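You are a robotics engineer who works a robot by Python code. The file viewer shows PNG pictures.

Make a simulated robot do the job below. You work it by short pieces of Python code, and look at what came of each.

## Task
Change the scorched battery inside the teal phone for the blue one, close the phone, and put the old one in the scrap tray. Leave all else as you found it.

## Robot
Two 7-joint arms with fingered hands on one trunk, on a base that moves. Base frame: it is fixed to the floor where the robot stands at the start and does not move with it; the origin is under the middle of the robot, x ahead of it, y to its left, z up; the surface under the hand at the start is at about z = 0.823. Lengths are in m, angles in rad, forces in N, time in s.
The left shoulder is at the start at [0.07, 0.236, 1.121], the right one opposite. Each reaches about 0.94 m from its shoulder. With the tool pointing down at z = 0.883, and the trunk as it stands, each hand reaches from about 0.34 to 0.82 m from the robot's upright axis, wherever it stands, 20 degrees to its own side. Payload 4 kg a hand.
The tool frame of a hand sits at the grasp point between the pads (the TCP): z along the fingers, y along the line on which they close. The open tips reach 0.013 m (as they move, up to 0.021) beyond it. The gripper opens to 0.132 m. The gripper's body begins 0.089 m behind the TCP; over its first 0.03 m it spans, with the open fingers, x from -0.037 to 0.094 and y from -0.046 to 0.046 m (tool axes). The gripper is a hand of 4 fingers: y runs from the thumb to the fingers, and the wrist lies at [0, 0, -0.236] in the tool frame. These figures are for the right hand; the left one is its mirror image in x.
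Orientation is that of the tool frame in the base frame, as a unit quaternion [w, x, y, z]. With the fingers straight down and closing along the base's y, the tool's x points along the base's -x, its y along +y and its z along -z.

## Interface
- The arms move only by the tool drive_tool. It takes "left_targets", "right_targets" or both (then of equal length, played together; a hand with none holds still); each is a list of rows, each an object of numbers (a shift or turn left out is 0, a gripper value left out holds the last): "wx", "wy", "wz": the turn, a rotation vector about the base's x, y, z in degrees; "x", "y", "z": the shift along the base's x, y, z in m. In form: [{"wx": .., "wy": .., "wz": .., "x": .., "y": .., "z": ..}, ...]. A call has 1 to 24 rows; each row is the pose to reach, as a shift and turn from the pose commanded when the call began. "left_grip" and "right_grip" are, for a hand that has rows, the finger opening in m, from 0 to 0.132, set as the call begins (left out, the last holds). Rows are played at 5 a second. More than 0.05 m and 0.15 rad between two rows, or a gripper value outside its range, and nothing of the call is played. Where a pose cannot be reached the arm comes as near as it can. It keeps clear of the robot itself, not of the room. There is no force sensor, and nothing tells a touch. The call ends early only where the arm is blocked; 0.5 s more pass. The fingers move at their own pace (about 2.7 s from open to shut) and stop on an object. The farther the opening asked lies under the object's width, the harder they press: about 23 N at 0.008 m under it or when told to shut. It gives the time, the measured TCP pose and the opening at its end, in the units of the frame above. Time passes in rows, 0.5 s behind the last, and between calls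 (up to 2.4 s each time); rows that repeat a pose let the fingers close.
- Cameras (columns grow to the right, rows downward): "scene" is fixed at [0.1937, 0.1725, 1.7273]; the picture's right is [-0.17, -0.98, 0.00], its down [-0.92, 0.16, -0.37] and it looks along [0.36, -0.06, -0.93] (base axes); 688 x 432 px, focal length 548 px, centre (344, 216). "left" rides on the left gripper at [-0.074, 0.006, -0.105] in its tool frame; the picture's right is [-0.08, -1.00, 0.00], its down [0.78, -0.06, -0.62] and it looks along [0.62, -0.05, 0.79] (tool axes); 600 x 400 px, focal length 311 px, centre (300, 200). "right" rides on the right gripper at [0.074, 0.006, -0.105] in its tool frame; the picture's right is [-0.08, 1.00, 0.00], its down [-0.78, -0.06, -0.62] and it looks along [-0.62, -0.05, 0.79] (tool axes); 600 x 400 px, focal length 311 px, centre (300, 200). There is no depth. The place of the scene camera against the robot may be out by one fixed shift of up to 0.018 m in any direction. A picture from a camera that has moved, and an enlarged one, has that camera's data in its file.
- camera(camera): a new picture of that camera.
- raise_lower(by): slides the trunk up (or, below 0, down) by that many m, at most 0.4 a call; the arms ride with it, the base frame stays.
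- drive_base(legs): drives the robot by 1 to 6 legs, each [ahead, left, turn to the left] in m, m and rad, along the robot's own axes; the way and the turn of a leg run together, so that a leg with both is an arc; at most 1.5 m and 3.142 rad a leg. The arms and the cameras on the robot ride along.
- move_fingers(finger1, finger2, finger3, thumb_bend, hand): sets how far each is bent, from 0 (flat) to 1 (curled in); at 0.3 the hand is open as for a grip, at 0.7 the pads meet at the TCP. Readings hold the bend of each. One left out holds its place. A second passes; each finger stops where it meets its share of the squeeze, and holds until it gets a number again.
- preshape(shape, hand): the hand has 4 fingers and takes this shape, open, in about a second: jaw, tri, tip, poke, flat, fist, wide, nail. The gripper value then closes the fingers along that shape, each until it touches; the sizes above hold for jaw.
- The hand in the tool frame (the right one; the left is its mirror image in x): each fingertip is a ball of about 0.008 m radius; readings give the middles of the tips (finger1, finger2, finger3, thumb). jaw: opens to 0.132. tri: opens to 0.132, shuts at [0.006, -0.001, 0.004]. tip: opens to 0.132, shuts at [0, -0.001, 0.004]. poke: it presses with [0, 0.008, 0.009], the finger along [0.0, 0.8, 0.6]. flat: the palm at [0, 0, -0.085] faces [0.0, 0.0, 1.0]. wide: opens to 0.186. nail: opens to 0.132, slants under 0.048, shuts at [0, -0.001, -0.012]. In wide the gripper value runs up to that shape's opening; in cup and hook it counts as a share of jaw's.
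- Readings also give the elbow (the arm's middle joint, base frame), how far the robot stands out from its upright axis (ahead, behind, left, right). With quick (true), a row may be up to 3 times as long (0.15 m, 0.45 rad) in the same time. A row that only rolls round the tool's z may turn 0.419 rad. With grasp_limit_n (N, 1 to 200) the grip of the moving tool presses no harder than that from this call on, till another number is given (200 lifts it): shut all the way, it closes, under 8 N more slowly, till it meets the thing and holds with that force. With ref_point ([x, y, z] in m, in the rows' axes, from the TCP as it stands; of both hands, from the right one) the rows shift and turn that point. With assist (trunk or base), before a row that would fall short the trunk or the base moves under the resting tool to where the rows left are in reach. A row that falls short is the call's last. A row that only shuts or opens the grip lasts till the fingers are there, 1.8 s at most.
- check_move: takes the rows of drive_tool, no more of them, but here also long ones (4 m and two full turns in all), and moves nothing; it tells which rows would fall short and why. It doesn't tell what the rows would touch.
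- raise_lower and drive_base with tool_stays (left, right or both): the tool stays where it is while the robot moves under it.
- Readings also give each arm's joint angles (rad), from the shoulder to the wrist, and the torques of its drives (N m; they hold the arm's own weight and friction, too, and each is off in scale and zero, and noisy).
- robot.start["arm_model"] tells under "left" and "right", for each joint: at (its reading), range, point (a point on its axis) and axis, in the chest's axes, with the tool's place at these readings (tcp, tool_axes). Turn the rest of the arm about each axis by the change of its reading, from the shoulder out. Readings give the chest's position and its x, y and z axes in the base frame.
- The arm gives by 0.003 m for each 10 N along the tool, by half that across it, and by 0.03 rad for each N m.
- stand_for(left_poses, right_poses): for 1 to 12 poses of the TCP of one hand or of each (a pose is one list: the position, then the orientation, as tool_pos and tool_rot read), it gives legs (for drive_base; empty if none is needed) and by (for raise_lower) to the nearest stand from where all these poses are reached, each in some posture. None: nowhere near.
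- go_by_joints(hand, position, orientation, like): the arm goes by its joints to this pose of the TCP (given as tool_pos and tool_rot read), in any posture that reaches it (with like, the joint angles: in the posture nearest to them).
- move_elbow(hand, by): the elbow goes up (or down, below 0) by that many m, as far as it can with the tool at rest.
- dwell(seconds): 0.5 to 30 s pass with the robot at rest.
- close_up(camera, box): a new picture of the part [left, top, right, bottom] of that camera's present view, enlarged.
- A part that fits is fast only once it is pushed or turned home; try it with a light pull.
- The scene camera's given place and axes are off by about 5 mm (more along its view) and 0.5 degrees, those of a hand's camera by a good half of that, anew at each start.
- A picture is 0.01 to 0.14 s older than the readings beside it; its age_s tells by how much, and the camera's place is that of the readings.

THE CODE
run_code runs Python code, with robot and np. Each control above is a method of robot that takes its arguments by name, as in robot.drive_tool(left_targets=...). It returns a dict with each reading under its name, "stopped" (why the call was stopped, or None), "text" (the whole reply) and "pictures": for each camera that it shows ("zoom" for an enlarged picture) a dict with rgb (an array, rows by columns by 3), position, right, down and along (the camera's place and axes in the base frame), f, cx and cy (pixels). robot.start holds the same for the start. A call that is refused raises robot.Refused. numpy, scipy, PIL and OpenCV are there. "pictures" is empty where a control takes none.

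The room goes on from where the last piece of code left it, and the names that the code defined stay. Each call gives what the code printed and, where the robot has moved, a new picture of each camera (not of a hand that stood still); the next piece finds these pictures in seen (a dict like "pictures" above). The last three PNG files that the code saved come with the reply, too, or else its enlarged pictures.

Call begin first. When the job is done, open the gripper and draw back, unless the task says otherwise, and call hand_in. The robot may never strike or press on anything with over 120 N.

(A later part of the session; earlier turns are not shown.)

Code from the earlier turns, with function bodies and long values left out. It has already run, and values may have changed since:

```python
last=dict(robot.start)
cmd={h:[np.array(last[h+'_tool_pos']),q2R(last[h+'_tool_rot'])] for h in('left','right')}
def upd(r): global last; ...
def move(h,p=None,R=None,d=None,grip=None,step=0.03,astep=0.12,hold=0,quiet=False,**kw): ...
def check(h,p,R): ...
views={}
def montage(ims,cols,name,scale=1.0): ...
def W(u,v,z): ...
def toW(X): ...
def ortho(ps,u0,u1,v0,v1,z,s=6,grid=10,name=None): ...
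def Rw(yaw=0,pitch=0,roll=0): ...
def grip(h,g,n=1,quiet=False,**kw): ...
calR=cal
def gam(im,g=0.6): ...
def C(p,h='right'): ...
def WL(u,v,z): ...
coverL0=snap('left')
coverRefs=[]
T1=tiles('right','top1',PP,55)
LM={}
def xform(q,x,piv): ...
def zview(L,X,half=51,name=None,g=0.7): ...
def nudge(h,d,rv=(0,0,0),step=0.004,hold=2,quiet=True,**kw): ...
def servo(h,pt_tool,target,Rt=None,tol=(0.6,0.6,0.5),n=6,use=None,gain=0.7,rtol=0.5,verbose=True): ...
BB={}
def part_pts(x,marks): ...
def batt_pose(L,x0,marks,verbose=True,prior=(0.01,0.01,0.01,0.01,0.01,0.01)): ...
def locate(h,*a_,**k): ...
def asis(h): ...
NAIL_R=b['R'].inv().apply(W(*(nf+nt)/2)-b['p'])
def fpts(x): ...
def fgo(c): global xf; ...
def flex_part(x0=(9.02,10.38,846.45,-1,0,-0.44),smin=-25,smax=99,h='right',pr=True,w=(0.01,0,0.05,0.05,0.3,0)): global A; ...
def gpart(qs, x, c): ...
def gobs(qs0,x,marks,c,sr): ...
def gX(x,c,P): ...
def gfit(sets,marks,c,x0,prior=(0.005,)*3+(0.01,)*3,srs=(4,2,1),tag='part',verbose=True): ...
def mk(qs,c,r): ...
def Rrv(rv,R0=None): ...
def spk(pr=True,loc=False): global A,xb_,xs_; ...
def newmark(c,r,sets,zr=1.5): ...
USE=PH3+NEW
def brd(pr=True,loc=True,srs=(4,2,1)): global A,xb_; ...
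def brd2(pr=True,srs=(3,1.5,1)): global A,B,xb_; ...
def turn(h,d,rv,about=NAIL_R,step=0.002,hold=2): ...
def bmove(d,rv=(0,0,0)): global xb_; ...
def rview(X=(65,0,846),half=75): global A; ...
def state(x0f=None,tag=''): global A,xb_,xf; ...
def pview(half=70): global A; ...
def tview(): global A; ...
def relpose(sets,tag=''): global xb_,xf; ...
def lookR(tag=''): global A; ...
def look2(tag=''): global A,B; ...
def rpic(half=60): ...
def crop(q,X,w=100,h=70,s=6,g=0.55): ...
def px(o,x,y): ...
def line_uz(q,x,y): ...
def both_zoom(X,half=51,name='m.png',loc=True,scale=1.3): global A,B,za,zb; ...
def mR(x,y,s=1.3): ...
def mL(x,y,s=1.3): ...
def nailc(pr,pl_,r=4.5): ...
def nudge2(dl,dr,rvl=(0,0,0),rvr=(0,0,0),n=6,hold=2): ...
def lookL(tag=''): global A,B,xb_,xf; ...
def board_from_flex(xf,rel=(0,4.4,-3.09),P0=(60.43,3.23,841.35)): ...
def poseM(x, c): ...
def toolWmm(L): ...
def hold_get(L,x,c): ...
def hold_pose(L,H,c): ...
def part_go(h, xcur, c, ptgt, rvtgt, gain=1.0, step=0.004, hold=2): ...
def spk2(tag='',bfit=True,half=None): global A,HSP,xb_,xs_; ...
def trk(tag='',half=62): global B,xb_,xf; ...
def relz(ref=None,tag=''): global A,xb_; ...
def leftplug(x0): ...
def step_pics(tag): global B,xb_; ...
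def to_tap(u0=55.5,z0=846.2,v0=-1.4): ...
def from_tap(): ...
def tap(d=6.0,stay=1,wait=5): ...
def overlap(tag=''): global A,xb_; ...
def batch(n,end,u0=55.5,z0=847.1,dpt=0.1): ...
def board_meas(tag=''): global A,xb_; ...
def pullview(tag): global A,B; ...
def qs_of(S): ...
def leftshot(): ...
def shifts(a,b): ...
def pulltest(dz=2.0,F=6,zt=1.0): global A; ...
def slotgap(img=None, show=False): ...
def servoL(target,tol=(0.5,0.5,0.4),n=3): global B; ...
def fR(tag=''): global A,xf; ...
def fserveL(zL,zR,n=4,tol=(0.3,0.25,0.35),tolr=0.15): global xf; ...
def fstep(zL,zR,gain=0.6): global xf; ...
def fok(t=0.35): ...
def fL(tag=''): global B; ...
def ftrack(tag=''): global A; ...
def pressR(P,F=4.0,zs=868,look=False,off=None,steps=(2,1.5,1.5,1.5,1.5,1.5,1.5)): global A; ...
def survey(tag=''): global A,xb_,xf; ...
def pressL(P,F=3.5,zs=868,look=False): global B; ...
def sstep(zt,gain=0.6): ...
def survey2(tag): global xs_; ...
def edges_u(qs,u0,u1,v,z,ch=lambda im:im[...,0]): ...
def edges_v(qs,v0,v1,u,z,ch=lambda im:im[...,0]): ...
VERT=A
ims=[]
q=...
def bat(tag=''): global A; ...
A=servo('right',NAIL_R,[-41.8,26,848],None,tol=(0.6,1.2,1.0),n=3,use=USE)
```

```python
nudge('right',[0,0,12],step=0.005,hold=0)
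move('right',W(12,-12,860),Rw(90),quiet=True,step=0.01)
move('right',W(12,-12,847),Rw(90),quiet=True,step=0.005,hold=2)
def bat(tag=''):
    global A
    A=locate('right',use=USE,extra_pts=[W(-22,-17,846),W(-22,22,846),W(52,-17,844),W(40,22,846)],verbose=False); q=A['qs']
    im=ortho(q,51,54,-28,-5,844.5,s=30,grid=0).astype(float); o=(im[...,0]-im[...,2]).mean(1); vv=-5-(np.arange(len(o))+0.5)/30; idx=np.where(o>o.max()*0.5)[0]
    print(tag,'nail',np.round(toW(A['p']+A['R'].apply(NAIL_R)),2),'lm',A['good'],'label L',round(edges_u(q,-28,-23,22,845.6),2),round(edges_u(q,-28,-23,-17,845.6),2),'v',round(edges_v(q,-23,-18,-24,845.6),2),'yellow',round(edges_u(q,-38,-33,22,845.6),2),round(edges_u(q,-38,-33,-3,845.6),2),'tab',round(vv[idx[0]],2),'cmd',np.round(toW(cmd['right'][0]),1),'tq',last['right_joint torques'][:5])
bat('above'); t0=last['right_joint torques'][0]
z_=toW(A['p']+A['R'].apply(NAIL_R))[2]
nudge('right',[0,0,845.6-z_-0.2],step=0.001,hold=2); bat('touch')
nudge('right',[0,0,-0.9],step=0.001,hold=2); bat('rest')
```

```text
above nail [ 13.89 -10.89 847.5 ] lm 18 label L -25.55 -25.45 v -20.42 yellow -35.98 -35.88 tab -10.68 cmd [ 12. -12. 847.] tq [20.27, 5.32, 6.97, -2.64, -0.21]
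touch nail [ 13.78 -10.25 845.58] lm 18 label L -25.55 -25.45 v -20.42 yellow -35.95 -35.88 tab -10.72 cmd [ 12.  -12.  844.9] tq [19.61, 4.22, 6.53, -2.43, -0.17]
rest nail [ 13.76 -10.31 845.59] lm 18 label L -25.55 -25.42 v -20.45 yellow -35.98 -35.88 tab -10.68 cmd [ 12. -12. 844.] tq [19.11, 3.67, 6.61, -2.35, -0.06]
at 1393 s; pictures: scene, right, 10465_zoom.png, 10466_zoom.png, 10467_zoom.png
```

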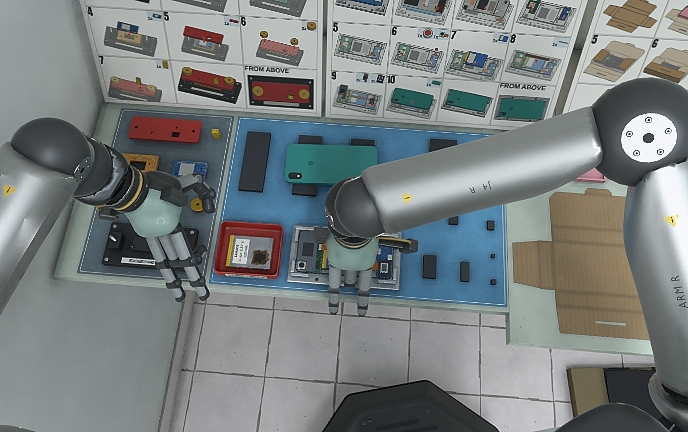

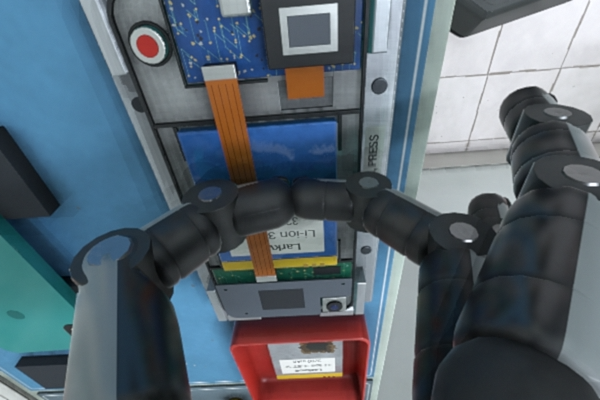

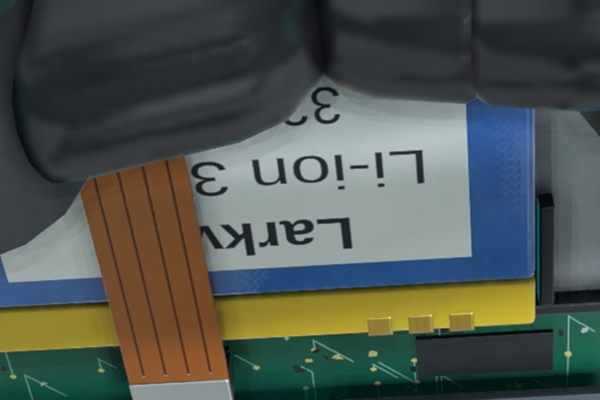

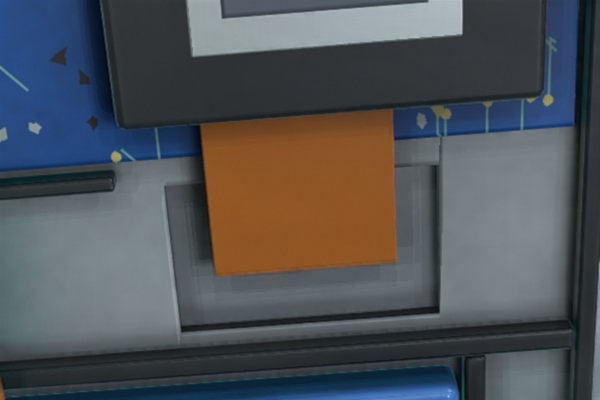

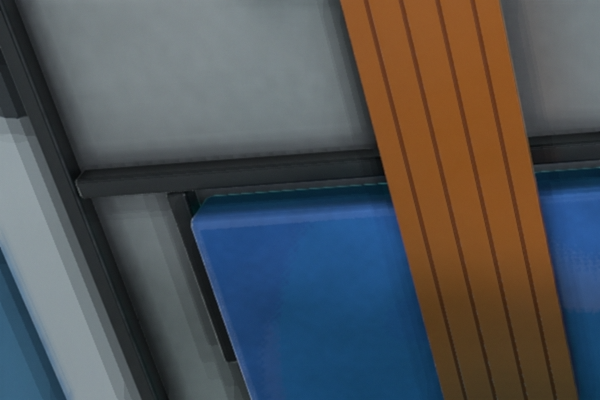

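```python
for i in range(6):
    nudge('right',[0.6,0,0],step=0.0006,hold=1); bat('drag%d'%i)
    q=A['qs']
    if edges_u(q,-28,-23,-17,845.6)>-25.05: break
```

```text
drag0 nail [ 13.99 -10.1  845.69] lm 18 label L -25.48 -25.38 v -20.38 yellow -35.88 -35.78 tab -10.72 cmd [ 12.6 -12.  844. ] tq [18.78, 5.04, 5.66, -2.15, -0.4]
drag1 nail [ 14.74  -9.85 845.6 ] lm 18 label L -25.42 -25.32 v -20.45 yellow -35.85 -35.75 tab -10.72 cmd [ 13.2 -12.  844. ] tq [19.13, 4.79, 6.07, -2.02, -0.4]
drag2 nail [ 15.61 -10.02 845.61] lm 16 label L -25.38 -25.28 v -20.45 yellow -35.85 -35.72 tab -10.72 cmd [ 13.8 -12.  844. ] tq [19.12, 4.96, 5.93, -2.06, -0.36]
drag3 nail [ 16.12 -10.06 845.62] lm 18 label L -25.45 -25.32 v -20.45 yellow -35.85 -35.75 tab -10.72 cmd [ 14.4 -12.  844. ] tq [18.97, 4.32, 6.08, -2.39, -0.29]
drag4 nail [ 16.81 -10.23 845.68] lm 16 label L -25.42 -25.32 v -20.45 yellow -35.85 -35.75 tab -10.72 cmd [ 15. -12. 844.] tq [19.04, 4.77, 5.99, -2.25, -0.34]
drag5 nail [ 17.53  -9.69 845.67] lm 18 label L -25.42 -25.28 v -20.38 yellow -35.85 -35.72 tab -10.72 cmd [ 15.6 -12.  844. ] tq [18.86, 4.88, 5.77, -2.36, -0.4]
at 1396 s; pictures: scene, right, 10573_zoom.png, 10574_zoom.png, 10575_zoom.png
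```

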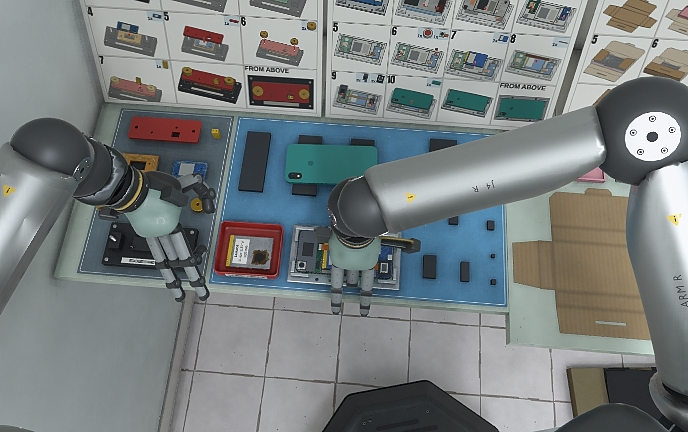

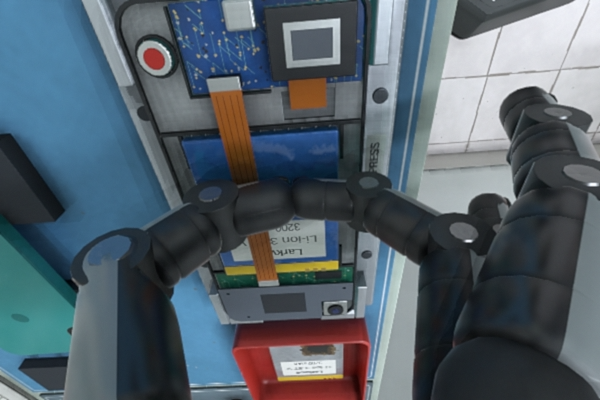

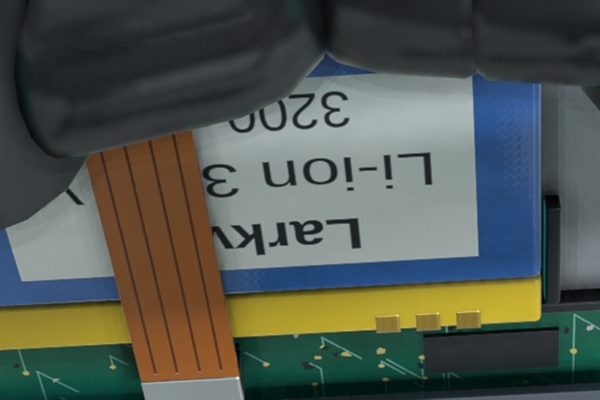

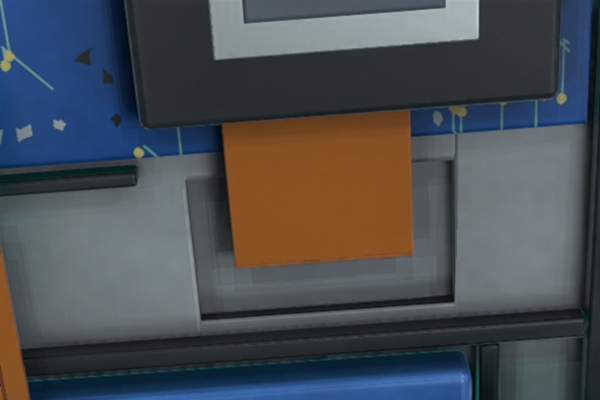

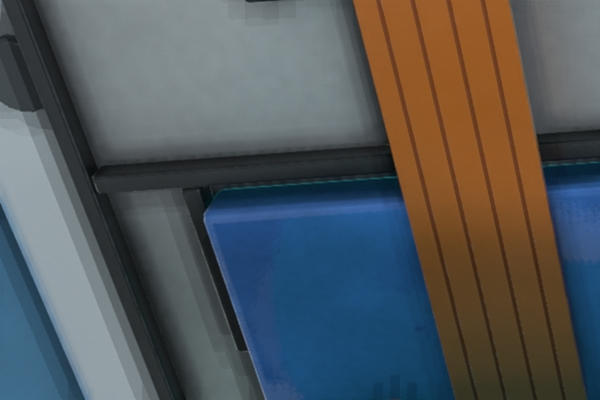

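```python
nudge('right',[0,0,12],step=0.003,hold=0)
move('right',W(-41.7,-11,860),Rw(90),quiet=True,step=0.01)
move('right',W(-41.9,-11,848.5),Rw(90),quiet=True,step=0.005,hold=2)
def bat2(tag=''):
    global A
    A=locate('right',use=USE,extra_pts=[W(-10,-17,846),W(-22,-17,846),W(-10,22,846),W(-22,22,846)],verbose=False); q=A['qs']
    r=[edges_u(q,-4,3,22,845.6),edges_u(q,-4,3,-17,845.6),edges_u(q,-28,-23,22,845.6),edges_u(q,-28,-23,-17,845.6)]
    n=toW(A['p']+A['R'].apply(NAIL_R))
    print(tag,'nail',np.round(n,2),'lm',A['good'],'label',np.round(r,2),'v',round(edges_v(q,23,28,-3.5,845.6),2),'cmd',np.round(toW(cmd['right'][0]),1),'tq',last['right_joint torques'][:5]); return n,r
n,r=bat2('above')
if A['good']>=6:
    A=servo('right',NAIL_R,[-41.8,-8.5,847.5],None,tol=(0.5,1.5,1.0),n=3,use=USE); n,r=bat2('over')
zview(A,W(-38,-5,845),half=70,name='r.png');
```

```text
above nail [-41.64  -9.05 849.45] lm 6 label [ -0.58  -0.58 -25.45 -25.45] v 25.35 cmd [-41.9 -11.  848.5] tq [19.67, 5.65, 6.64, -2.97, -0.18]
 servo [-41.64  -9.05 849.45] rot err [0. 0. 0.] cmd [-41.9 -11.  848.5]
 servo [-41.86  -8.7  848.71] rot err [0. 0. 0.] cmd [-41.9 -11.  847.1]
 servo [-41.12  -8.6  847.48] rot err [0. 0. 0.] cmd [-41.9 -11.  846.3]
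 servo [-41.95  -8.58 847.64] rot err [0. 0. 0.] cmd [-42.4 -11.  846.3]
over nail [-41.95  -8.58 847.64] lm 7 label [ -0.58  -0.58 -25.52 -25.42] v 25.38 cmd [-42.4 -11.  846.3] tq [19.65, 5.51, 6.49, -3.46, -0.24]
at 1401 s; pictures: scene, right, r.png
```

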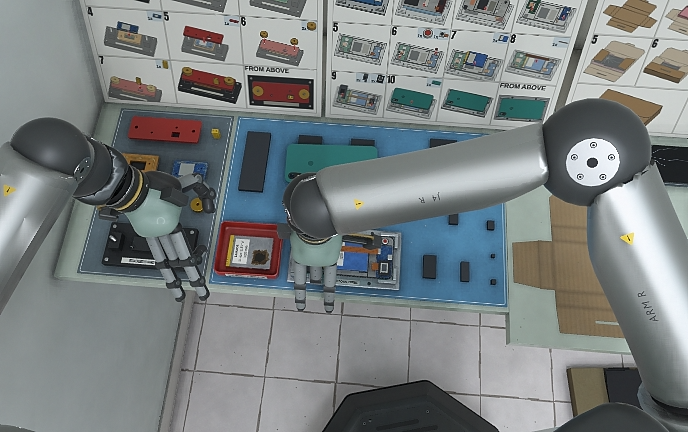

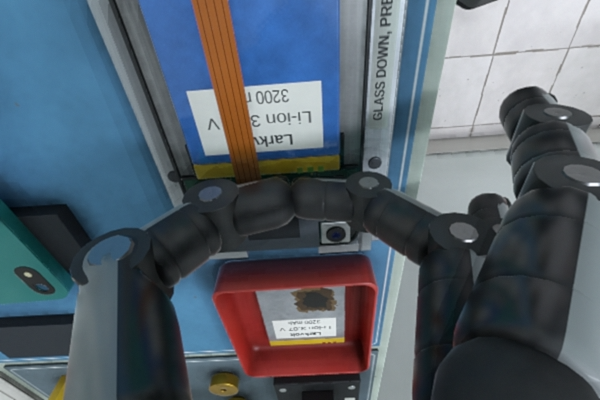

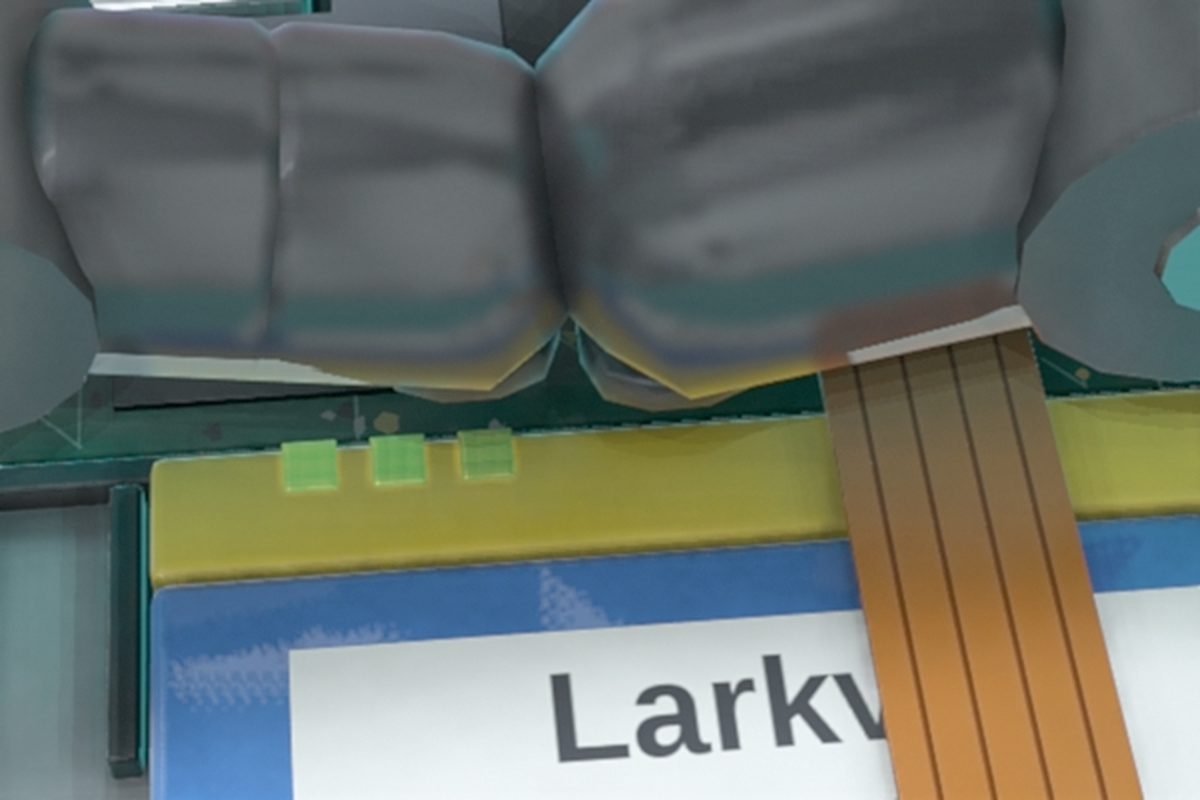

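```python
nudge('right',[0,0,-3.2],step=0.0008,hold=2); n,r0=bat2('down')
tq0=np.array(last['right_joint torques'])
for i in range(9):
    nudge('right',[0.4,0,0],step=0.0004,hold=1); n,r=bat2('push%d'%i)
    if np.mean(r)-np.mean(r0)>0.45 or abs(last['right_joint torques'][4]-tq0[4])>0.9: break
zview(A,W(-38,-5,845),half=70,name='r.png');
```

```text
down nail [-42.66  -8.43 844.86] lm 7 label [ -0.58  -0.58 -25.52 -25.42] v 25.38 cmd [-42.4 -11.  843.1] tq [18.78, 4.93, 5.75, -2.77, -0.06]
push0 nail [-42.67  -8.46 844.85] lm 7 label [ -0.58  -0.58 -25.52 -25.42] v 25.38 cmd [-42.  -11.  843.1] tq [18.62, 5.13, 5.78, -2.86, 0.03]
push1 nail [-42.47  -8.6  845.05] lm 7 label [ -0.58  -0.58 -25.52 -25.42] v 25.38 cmd [-41.6 -11.  843.1] tq [18.73, 6.22, 5.89, -2.35, -0.39]
push2 nail [-42.5   -8.63 845.01] lm 7 label [ -0.58  -0.58 -25.48 -25.42] v 25.38 cmd [-41.2 -11.  843.1] tq [18.85, 5.99, 5.68, -2.94, -0.43]
push3 nail [-42.5   -8.63 845.02] lm 7 label [ -0.58  -0.58 -25.48 -25.42] v 25.38 cmd [-40.8 -11.  843.1] tq [19.01, 5.73, 5.61, -3.03, -0.42]
push4 nail [-41.98  -8.8  844.53] lm 7 label [ -0.62  -0.62 -25.38 -25.28] v 25.42 cmd [-40.4 -11.  843.1] tq [17.93, 4.82, 5.28, -2.59, -0.39]
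push5 nail [-41.5   -8.98 844.49] lm 7 label [ -0.62  -0.62 -25.38 -25.28] v 25.42 cmd [-40.  -11.  843.1] tq [18.9, 6.3, 5.39, -2.6, -0.48]
push6 nail [-41.38  -8.91 844.46] lm 7 label [ -0.58  -0.65 -25.35 -25.28] v 25.42 cmd [-39.6 -11.  843.1] tq [18.81, 6.35, 4.48, -2.18, -1.17]
at 1406 s; pictures: scene, r.png
```

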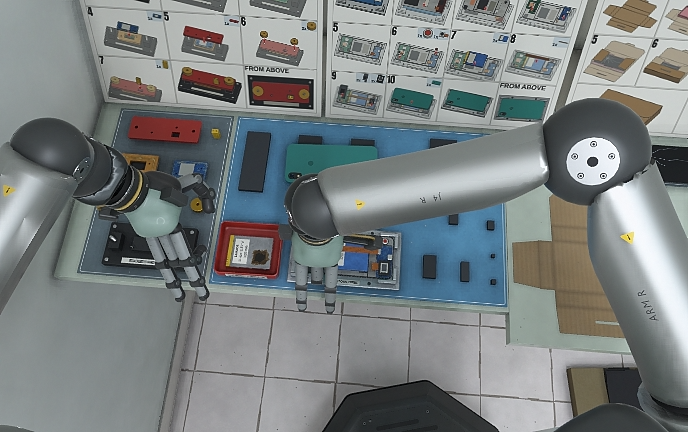

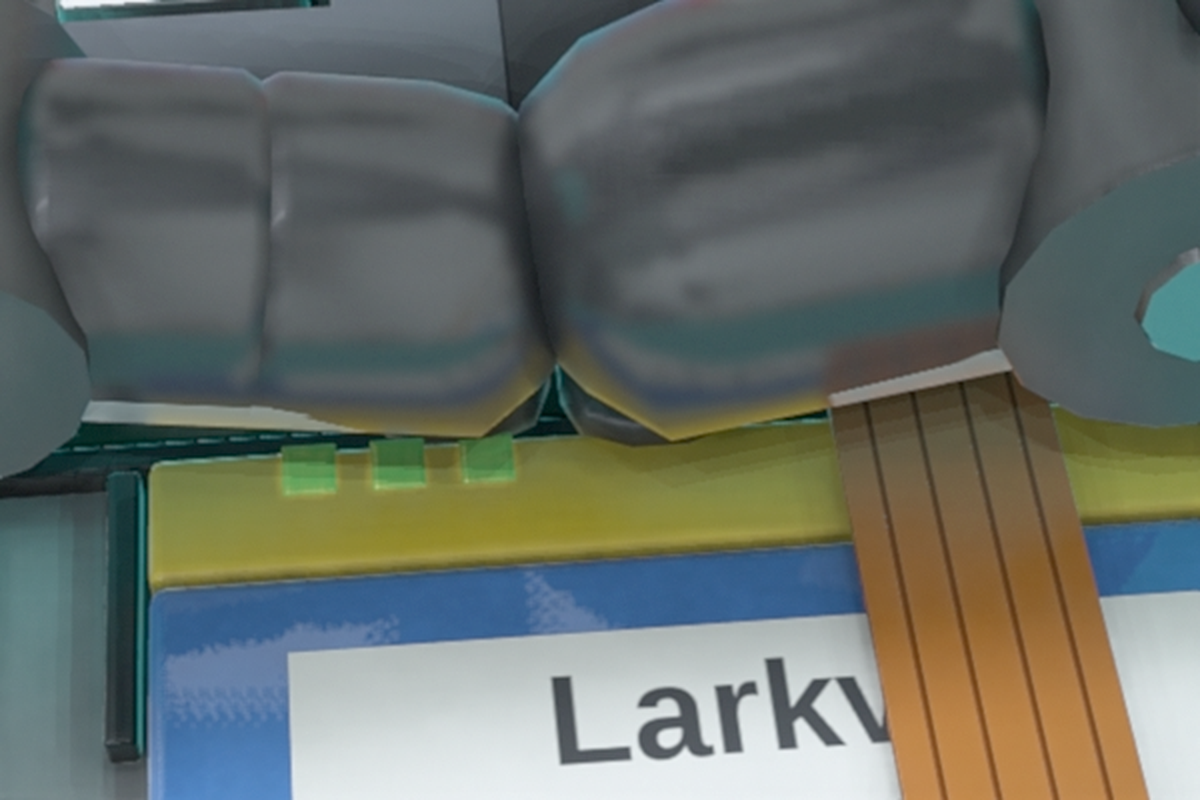

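```python
nudge('right',[-1.5,0,0],step=0.0005,hold=1)
nudge('right',[0,0,14],step=0.002,hold=0)
print({n:np.round(LM[n]['c'],1).tolist() for n in USE})
onbat=[n for n in USE if -37<LM[n]['c'][0]<42.5 and -27.5<LM[n]['c'][1]<31.5 and LM[n]['c'][2]>844.5]; print(onbat)
USE_OLD=list(USE); USE=[n for n in USE if n not in onbat]
grip('right',0.05,1,quiet=True)
move('right',W(30,-3,880),Rw(90),quiet=True,step=0.012,hold=4)
def bat3(tag=''):
    global A
    A=locate('right',use=USE,extra_pts=part_pts(np.zeros(6),BB)+[W(52,-17,844)],verbose=False); q=A['qs']
    print(tag,'lm',A['good'],end=' '); x=batt_pose(A,np.zeros(6),BB,prior=(0.01,0.01,10,10,10,0.01))
    im=ortho(q,51,54,-28,-5,844.5,s=30,grid=0).astype(float); o=(im[...,0]-im[...,2]).mean(1); vv=-5-(np.arange(len(o))+0.5)/30; idx=np.where(o>o.max()*0.5)[0]
    print('   label L',round(edges_u(q,-28,-23,22,845.6),2),round(edges_u(q,-28,-23,-17,845.6),2),'R',round(edges_u(q,-4,3,22,845.6),2),round(edges_u(q,-4,3,-17,845.6),2),'v',round(edges_v(q,23,28,-3.5,845.6),2),'tab',round(vv[idx[0]],2))
    return x
bat3('pushed')
ortho(A['qs'],-62,72,-42,42,845.6,s=9,name='o.png');
```

```text
{'h1': [-52.4, 34.7, 845.5], 'h2': [-76.2, 27.6, 845.4], 'h3': [-52.5, -29.8, 845.1], 's1': [-73.1, 17.0, 845.4], 's2': [-54.4, 17.0, 845.4], 's3': [-54.5, -7.7, 845.2], 's4': [-73.1, -7.7, 845.2], 'btn': [70.2, 30.7, 844.6], 'g1': [-44.0, 30.9, 842.2], 'g2': [-44.0, -4.9, 842.0], 'g3': [-43.0, 21.0, 842.1], 'g4': [-43.0, 1.0, 842.1], 'r1': [43.5, 36.0, 843.0], 'r2': [43.5, -33.5, 843.0], 'c1': [56.5, 23.3, 842.6], 'c2': [82.6, 23.3, 842.5], 'c3': [82.0, 36.5, 842.5], 'c5': [28.0, 32.3, 843.0], 'c6': [28.0, -27.8, 842.6], 'c7': [43.3, 32.5, 842.5], 'c10': [-22.0, 32.4, 842.5], 'n2': [-0.4, -20.4, 845.6], 'n3': [-0.4, 25.3, 845.6], 'n4': [-12.0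, -12.0, 845.6], 'n5': [-4.0, -6.0, 845.6], 'n6': [-20.0, -5.0, 845.6], 'n8': [41.0, 30.7, 845.6]}
['n2', 'n3', 'n4', 'n5', 'n6', 'n8']
pushed lm 18 battery 7 [ 0.31  0.17 -0.    0.   -0.    0.01] res 0.53
   label L -24.62 -24.48 R 0.35 0.38 v 25.18 tab -10.75
at 1412 s; pictures: scene, right, o.png
```

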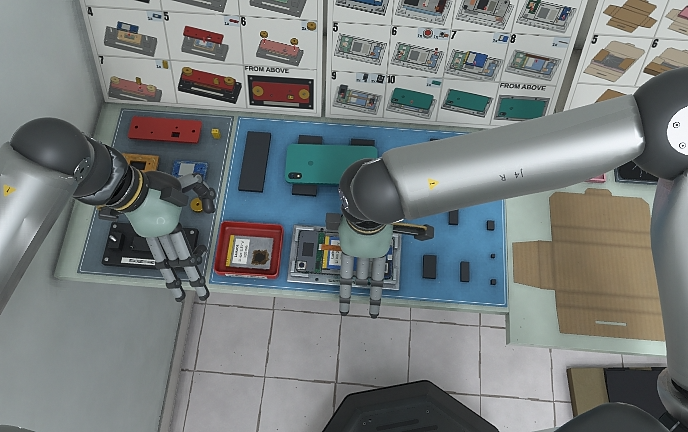

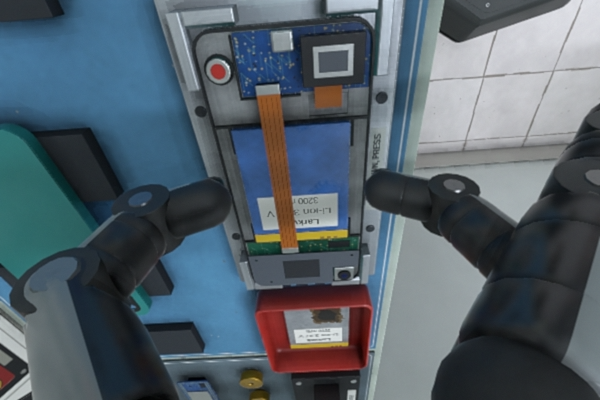

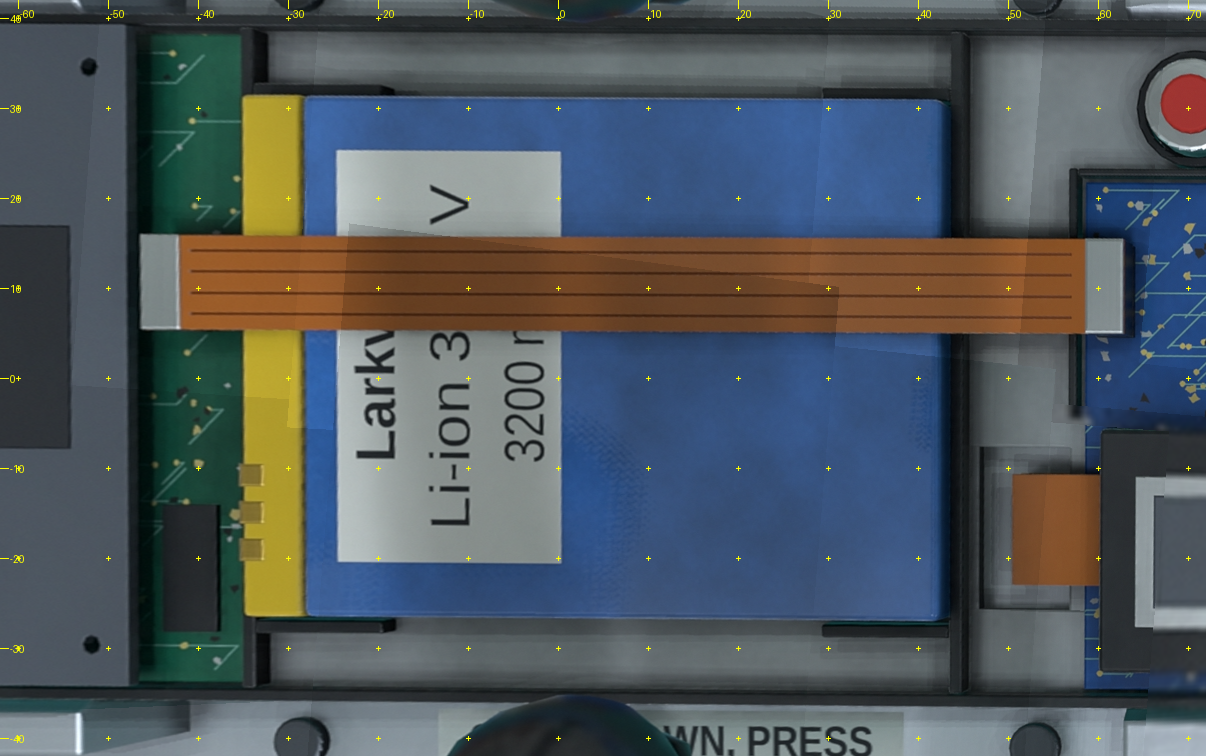

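```python
grip('right',0.0,7,quiet=True,grasp_limit_n=5)
pressR([3,-5.5,845.6],F=10.5,off=[2.8,2.8,2.5],steps=(2,2,2,2,2,2,1.5,1.5,1.5,1.5))
grip('right',0.05,1,quiet=True)
move('right',W(30,-3,880),Rw(90),quiet=True,step=0.012,hold=4)
bat3('pressed');
```

```text
over [  2.1  -5.7 849.8] 14
drop 10.78 cmd [  1.2  -7.8 830.7]
pressed lm 19 battery 7 [ 0.29  0.35 -0.    0.   -0.   -0.02] res 0.55
   label L -24.62 -24.52 R 0.32 0.35 v 25.35 tab -10.78
at 1430 s; pictures: scene, 10880_zoom.png, 10881_zoom.png, 10882_zoom.png
```

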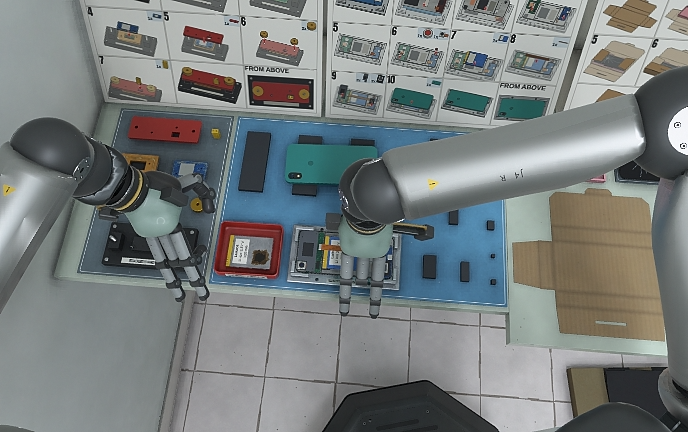

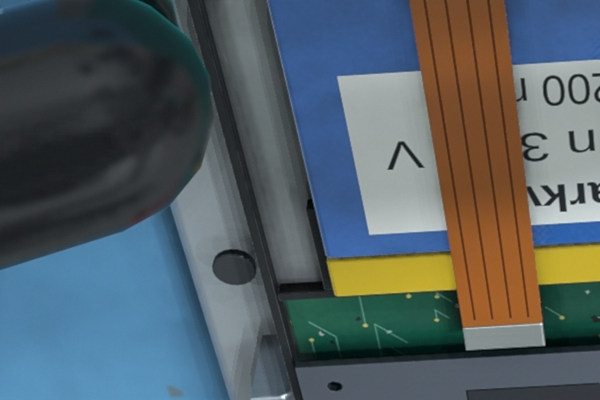

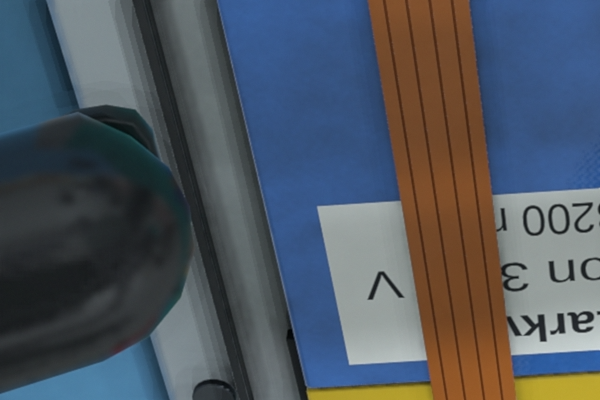

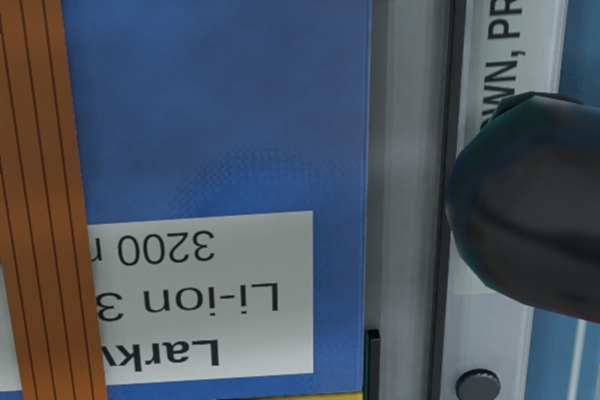

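```python
r=robot.camera(camera='scene')
from PIL import Image
Image.fromarray(r['pictures']['scene']['rgb']).resize((1376,864)).save('scene.png')
```

```text
at 1430 s; pictures: scene.png
```

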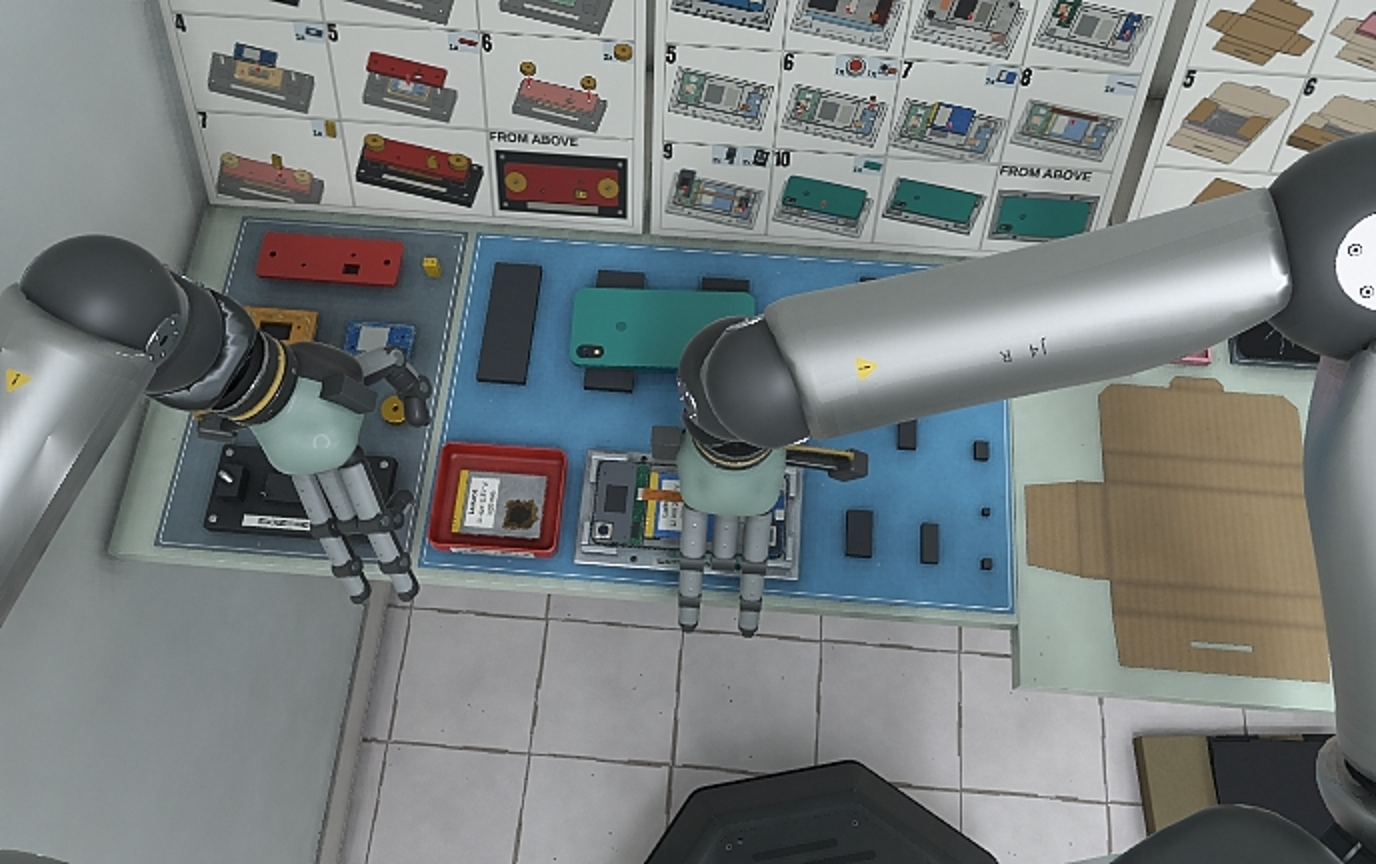

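```python
for n,l in LM.items(): print(n,np.round(l['c'],1),l['r'])
def getrgb(v):
    if isinstance(v,dict) and 'rgb' in v: return v['rgb']
    if isinstance(v,(list,tuple)): return getrgb(v[0])
    if isinstance(v,dict): return getrgb(list(v.values())[0])
for k,v in views.items():
    try:
        vv=v if isinstance(v,dict) and 'rgb' in v else (v[0] if isinstance(v,(list,tuple)) else list(v.values())[0])
        print(k,type(v).__name__,getrgb(v).shape,np.round(toW(vv['position']),0),round(vv['f']))
    except Exception as e: print(k,e)
ims=[getrgb(views[k]) for k in ['side1','side1z','side1zz','c0']]
montage([gam(i,0.8) for i in ims],2,'refs.png')
ims=[getrgb(c) for c in coverRefs]+[getrgb(coverL0)]
montage([gam(i,0.8) for i in ims],2,'refs2.png')
print(type(calR), len(calR))
```

```text
h1 [-52.4  34.7 845.5] 2.5
h2 [-76.2  27.6 845.4] 2.5
h3 [-52.5 -29.8 845.1] 2.5
s1 [-73.1  17.  845.4] 3
s2 [-54.4  17.  845.4] 3
s3 [-54.5  -7.7 845.2] 3
s4 [-73.1  -7.7 845.2] 3
k1 [ 65.5 -11.5 847.1] 3
k2 [ 76.  -11.5 847.1] 3
k3 [ 76.1 -26.5 846.9] 3
k4 [ 65.5 -26.5 846.9] 3
btn [ 70.2  30.7 844.6] 4
bb [ 75.   15.6 842.2] 4
g1 [-44.   30.9 842.2] 3
g2 [-44.   -4.9 842. ] 3
l1 [-18.2 -43.9 828.8] 3
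l2 [ 19.1 -43.9 828.8] 3
sl [-44.7 -43.7 829.5] 3
sr [ 46.3 -44.  829.6] 3
b1 [-24.7  25.1 845.7] 3
b2 [  0.   25.1 845.8] 3
b3 [-24.8 -20.6 845.4] 3
b4 [  0.  -20.6 845.4] 3
b5 [-12.1 -11.7 845.5] 4
e1 [ 61.   19.5 842.2] 2.2
e2 [ 61.    0.  842.2] 2.6
e3 [ 67.   19.  842.2] 2.6
e4 [ 67.    1.  842.2] 3
g3 [-43.   21.  842.1] 2.6
g4 [-43.    1.  842.1] 2.6
r1 [ 43.5  36.  843. ] 2.5
r2 [ 43.5 -33.5 843. ] 2.5
c1 [ 56.5  23.3 842.6] 2.6
c2 [ 82.6  23.3 842.5] 2.2
c3 [ 82.   36.5 842.5] 3.5
c5 [ 28.   32.3 843. ] 2.0
c6 [ 28.  -27.8 842.6] 2.0
c7 [ 43.3  32.5 842.5] 2.6
c10 [-22.   32.4 842.5] 2.0
n2 [ -0.4 -20.4 845.6] 3
n3 [ -0.4  25.3 845.6] 3
n4 [-12.  -12.  845.6] 4
n5 [ -4.   -6.  845.6] 3.5
n6 [-20.   -5.  845.6] 4
n8 [ 41.   30.7 845.6] 2.2
a1 dict (400, 600, 3) [  -2. -109. 1129.] 311
a2 dict (400, 600, 3) [  -7. -109. 1047.] 311
c0 dict (400, 600, 3) [  -7. -109. 1047.] 311
c1 dict (400, 600, 3) [ -10. -114. 1004.] 311
c2 dict (400, 600, 3) [ -55.  -90. 1034.] 311
c3 dict (400, 600, 3) [ -22. -200.  972.] 311
c4 dict (400, 600, 3) [ -12.  -32. 1055.] 311
c5 dict (400, 600, 3) [  48.  -77. 1031.] 311
c6 dict (400, 600, 3) [  78.  -27. 1030.] 311
side1 dict (400, 600, 3) [258.  -8. 954.] 311
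side1z dict (400, 600, 3) [258.  -8. 954.] 848
side1zz dict (400, 600, 3) [258.  -8. 954.] 1682
nail0 dict (400, 600, 3) [ 334.   -8. 1096.] 311
nail20 dict (400, 600, 3) [ 334.   -8. 1096.] 311
d0 dict (400, 600, 3) [ -23.   32. 1066.] 311
d1 dict (400, 600, 3) [ -75.   20. 1034.] 311
d2 dict (400, 600, 3) [ -93.  -15. 1046.] 311
d3 dict (400, 600, 3) [ -76.  -16. 1049.] 311
d4 dict (400, 600, 3) [ -62.  -73. 1035.] 311
d5 dict (400, 600, 3) [ -74.  -13. 1005.] 311
cov1 dict (400, 600, 3) [288.  -6. 958.] 311
covL dict (400, 600, 3) [ -72.   -4. 1014.] 311
covL2 dict (400, 600, 3) [-106.  151.  952.] 311
top1 list (400, 600, 3) [  -6.  -48. 1033.] 311
front1 list (400, 600, 3) [   7. -154.  949.] 311
f1a dict (400, 600, 3) [   7. -154.  949.] 1857
f1b dict (400, 600, 3) [   7. -154.  949.] 1867
<class 'list'> 7
at 1430 s; pictures: refs.png, refs2.png
```

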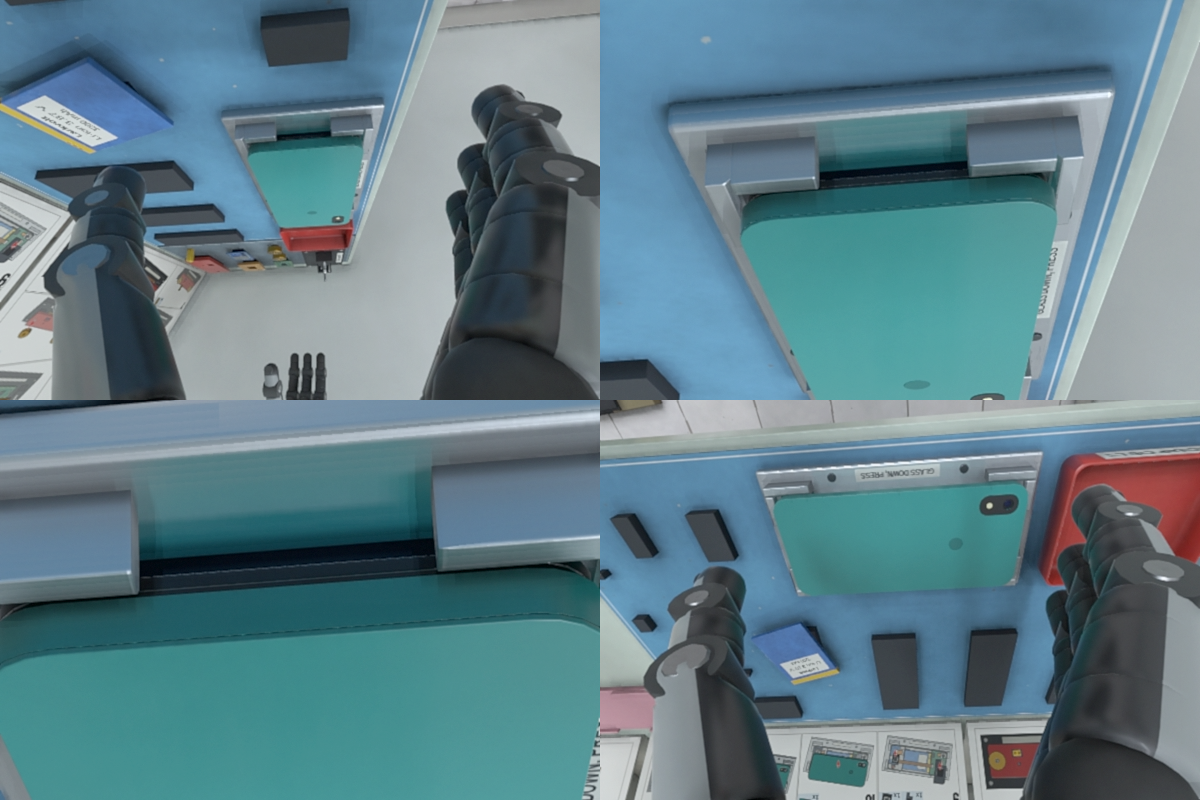

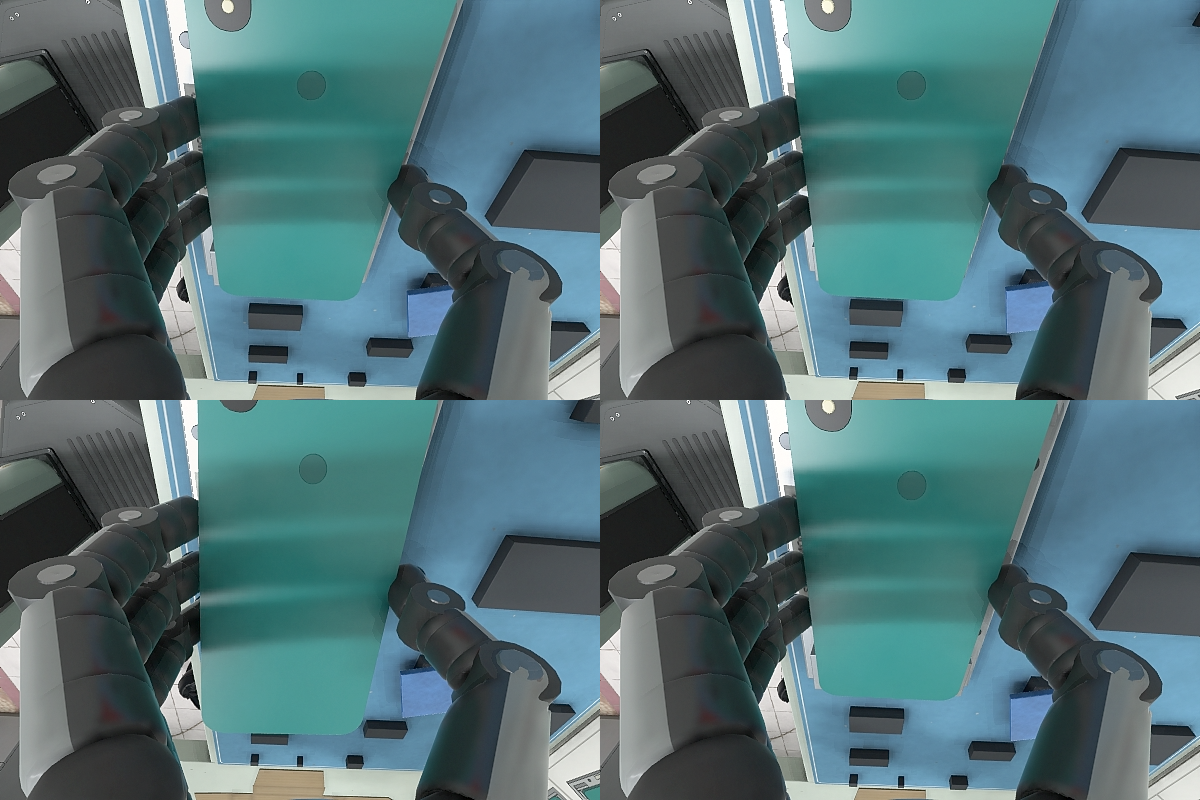

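```python
move('right',W(30,-3,930),Rw(90),quiet=True,step=0.012)
print(check('right',W(170,105,930),Rw(80,-30)))
move('right',W(170,60,940),Rw(85,-20),quiet=True,step=0.02)
move('right',W(170,105,930),Rw(80,-30),step=0.02)
move('left',WL(-150,20,970),Rw(90,10),quiet=True,step=0.02)
move('left',WL(-60,60,960),Rw(90),step=0.02)
upd(robot.preshape(shape='jaw',hand='left'))
for g in (0.10,0.09,0.085,0.08,0.076,0.072,0.068,0.092):
    grip('left',g,3)
print(last.keys())
```

```text
every row is in reach
right fingertips at the last pose, as now bent (base frame): [[0.435, -0.055, 0.929], [0.506, -0.064, 0.937], [0.45, -0.019, 0.952], [0.568, -0.094, 0.939]]
 right t 1435.2 pos [ 0.5389 -0.074   0.929 ] err mm [-0.2 -0.1 -1. ] rot err [ 0.2   0.07 -0.08] gap 0.0499 stop None
 left t 1438.7 pos [0.5503 0.1597 0.9579] err mm [-1.4  1.1  0.2] rot err [-0.14  0.18 -0.07] gap 0.0504 stop None
left ask 0.1 gap 0.0995 bend [0.4, 0.4, 0.4, 0.4] tips [[-0.0231, 0.0581, 0.0046], [-0.0006, 0.0581, 0.0059], [0.0225, 0.0568, 0.005], [0.0, -0.0595, 0.0034]]
left ask 0.09 gap 0.0896 bend [0.43, 0.43, 0.43, 0.43] tips [[-0.0235, 0.0526, 0.0049], [-0.0004, 0.0517, 0.0049], [0.0232, 0.0528, 0.0052], [-0.0002, -0.0549, 0.0044]]
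left ask 0.085 gap 0.0849 bend [0.44, 0.44, 0.44, 0.44] tips [[-0.023, 0.0496, 0.0047], [0.0008, 0.0511, 0.0054], [0.0232, 0.051, 0.0045], [0.0003, -0.0523, 0.0039]]
left ask 0.08 gap 0.0804 bend [0.46, 0.46, 0.46, 0.46] tips [[-0.0228, 0.0482, 0.0046], [-0.0005, 0.0478, 0.0051], [0.0229, 0.0487, 0.0048], [0.0001, -0.0498, 0.0035]]
left ask 0.076 gap 0.0757 bend [0.47, 0.47, 0.47, 0.47] tips [[-0.0239, 0.0443, 0.0047], [-0.0001, 0.045, 0.0048], [0.0233, 0.0451, 0.0051], [0.0, -0.0468, 0.0029]]
left ask 0.072 gap 0.0726 bend [0.48, 0.48, 0.48, 0.48] tips [[-0.0235, 0.0432, 0.0052], [0.0009, 0.0438, 0.0042], [0.0225, 0.0436, 0.0054], [-0.0006, -0.0449, 0.004]]
left ask 0.068 gap 0.069 bend [0.49, 0.49, 0.49, 0.49] tips [[-0.0228, 0.0417, 0.0055], [-0.0001, 0.0422, 0.0049], [0.0233, 0.0431, 0.0054], [-0.0002, -0.0441, 0.0038]]
left ask 0.092 gap 0.0893 bend [0.42, 0.42, 0.42, 0.44] tips [[-0.0238, 0.0539, 0.0045], [0.0002, 0.0539, 0.0052], [0.0232, 0.0532, 0.0047], [0.0001, -0.0557, 0.0042]]
dict_keys(['stopped', 'text', 'time', 'left_tool_pos', 'left_tool_rot', 'left_finger_gap', 'left_shape', 'left_bend', 'left_fingertips', 'left_joint angles', 'left_joint torques', 'left_elbow', 'right_tool_pos', 'right_tool_rot', 'right_finger_gap', 'right_shape', 'right_bend', 'right_fingertips', 'right_joint angles', 'right_joint torques', 'right_elbow', "left joints allow a turn about the tool's z of", 'trunk travel left (down, up)', 'robot x, y, heading', 'stands out', 'chest position', 'chest axes', 'pictures'])
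at 1450 s; pictures: scene, right, left
```

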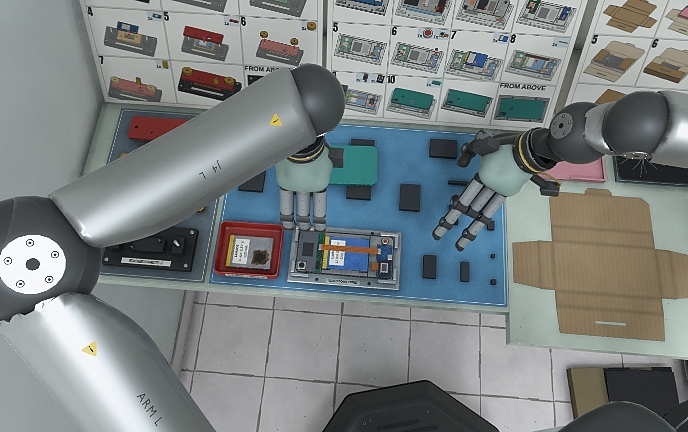

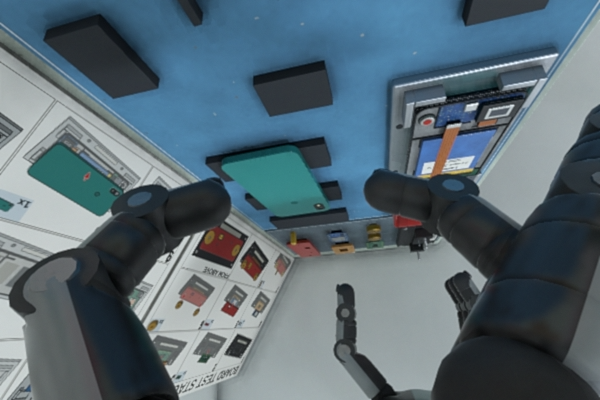

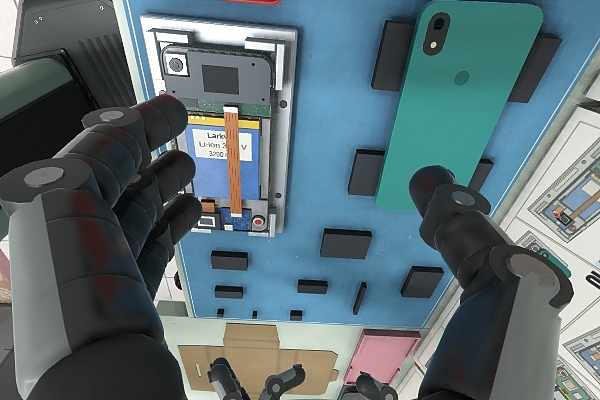

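```python
upd(robot.preshape(shape='tri',hand='left'))
grip('left',0.10,8)
B=locate('left',use=USE)
A=locate('right',use=USE)
qL=B['qs'][0]
pL=robot.camera(camera='left')['pictures']['left']
qLf=xform(C(pL,'left'),B['x'],B['piv'])
zs=[]
for X in ((-100,171,839),(-37,171,839),(25,171,839)):
    zs.append(zview(B,W(*X),half=110))
o1=ortho([qLf]+zs,-140,70,105,245,839,s=6,name='o1.png')
print(np.round(toW(qL['position']),1))
```

```text
left ask 0.1 gap 0.1008 bend [0.4, 0.4, 0.01, 0.4] tips [[-0.0226, 0.0586, 0.0056], [-0.0008, 0.0585, 0.0049], [0.0226, 0.102, -0.0121], [0.0001, -0.0601, 0.0032]]
left n 17 good 13 TCP(P) [-64.33  61.67 961.28] minus reading [-3.71  3.28  1.08] rot [ 0.13 -1.2  -0.77]
right n 7 good 3 TCP(P) [181.61 107.81 931.71] minus reading [10.97  2.83  2.31] rot [ 0.35  0.47 -1.22]
[-139.    56.  1068.6]
at 1454 s; pictures: scene, left, o1.png
```

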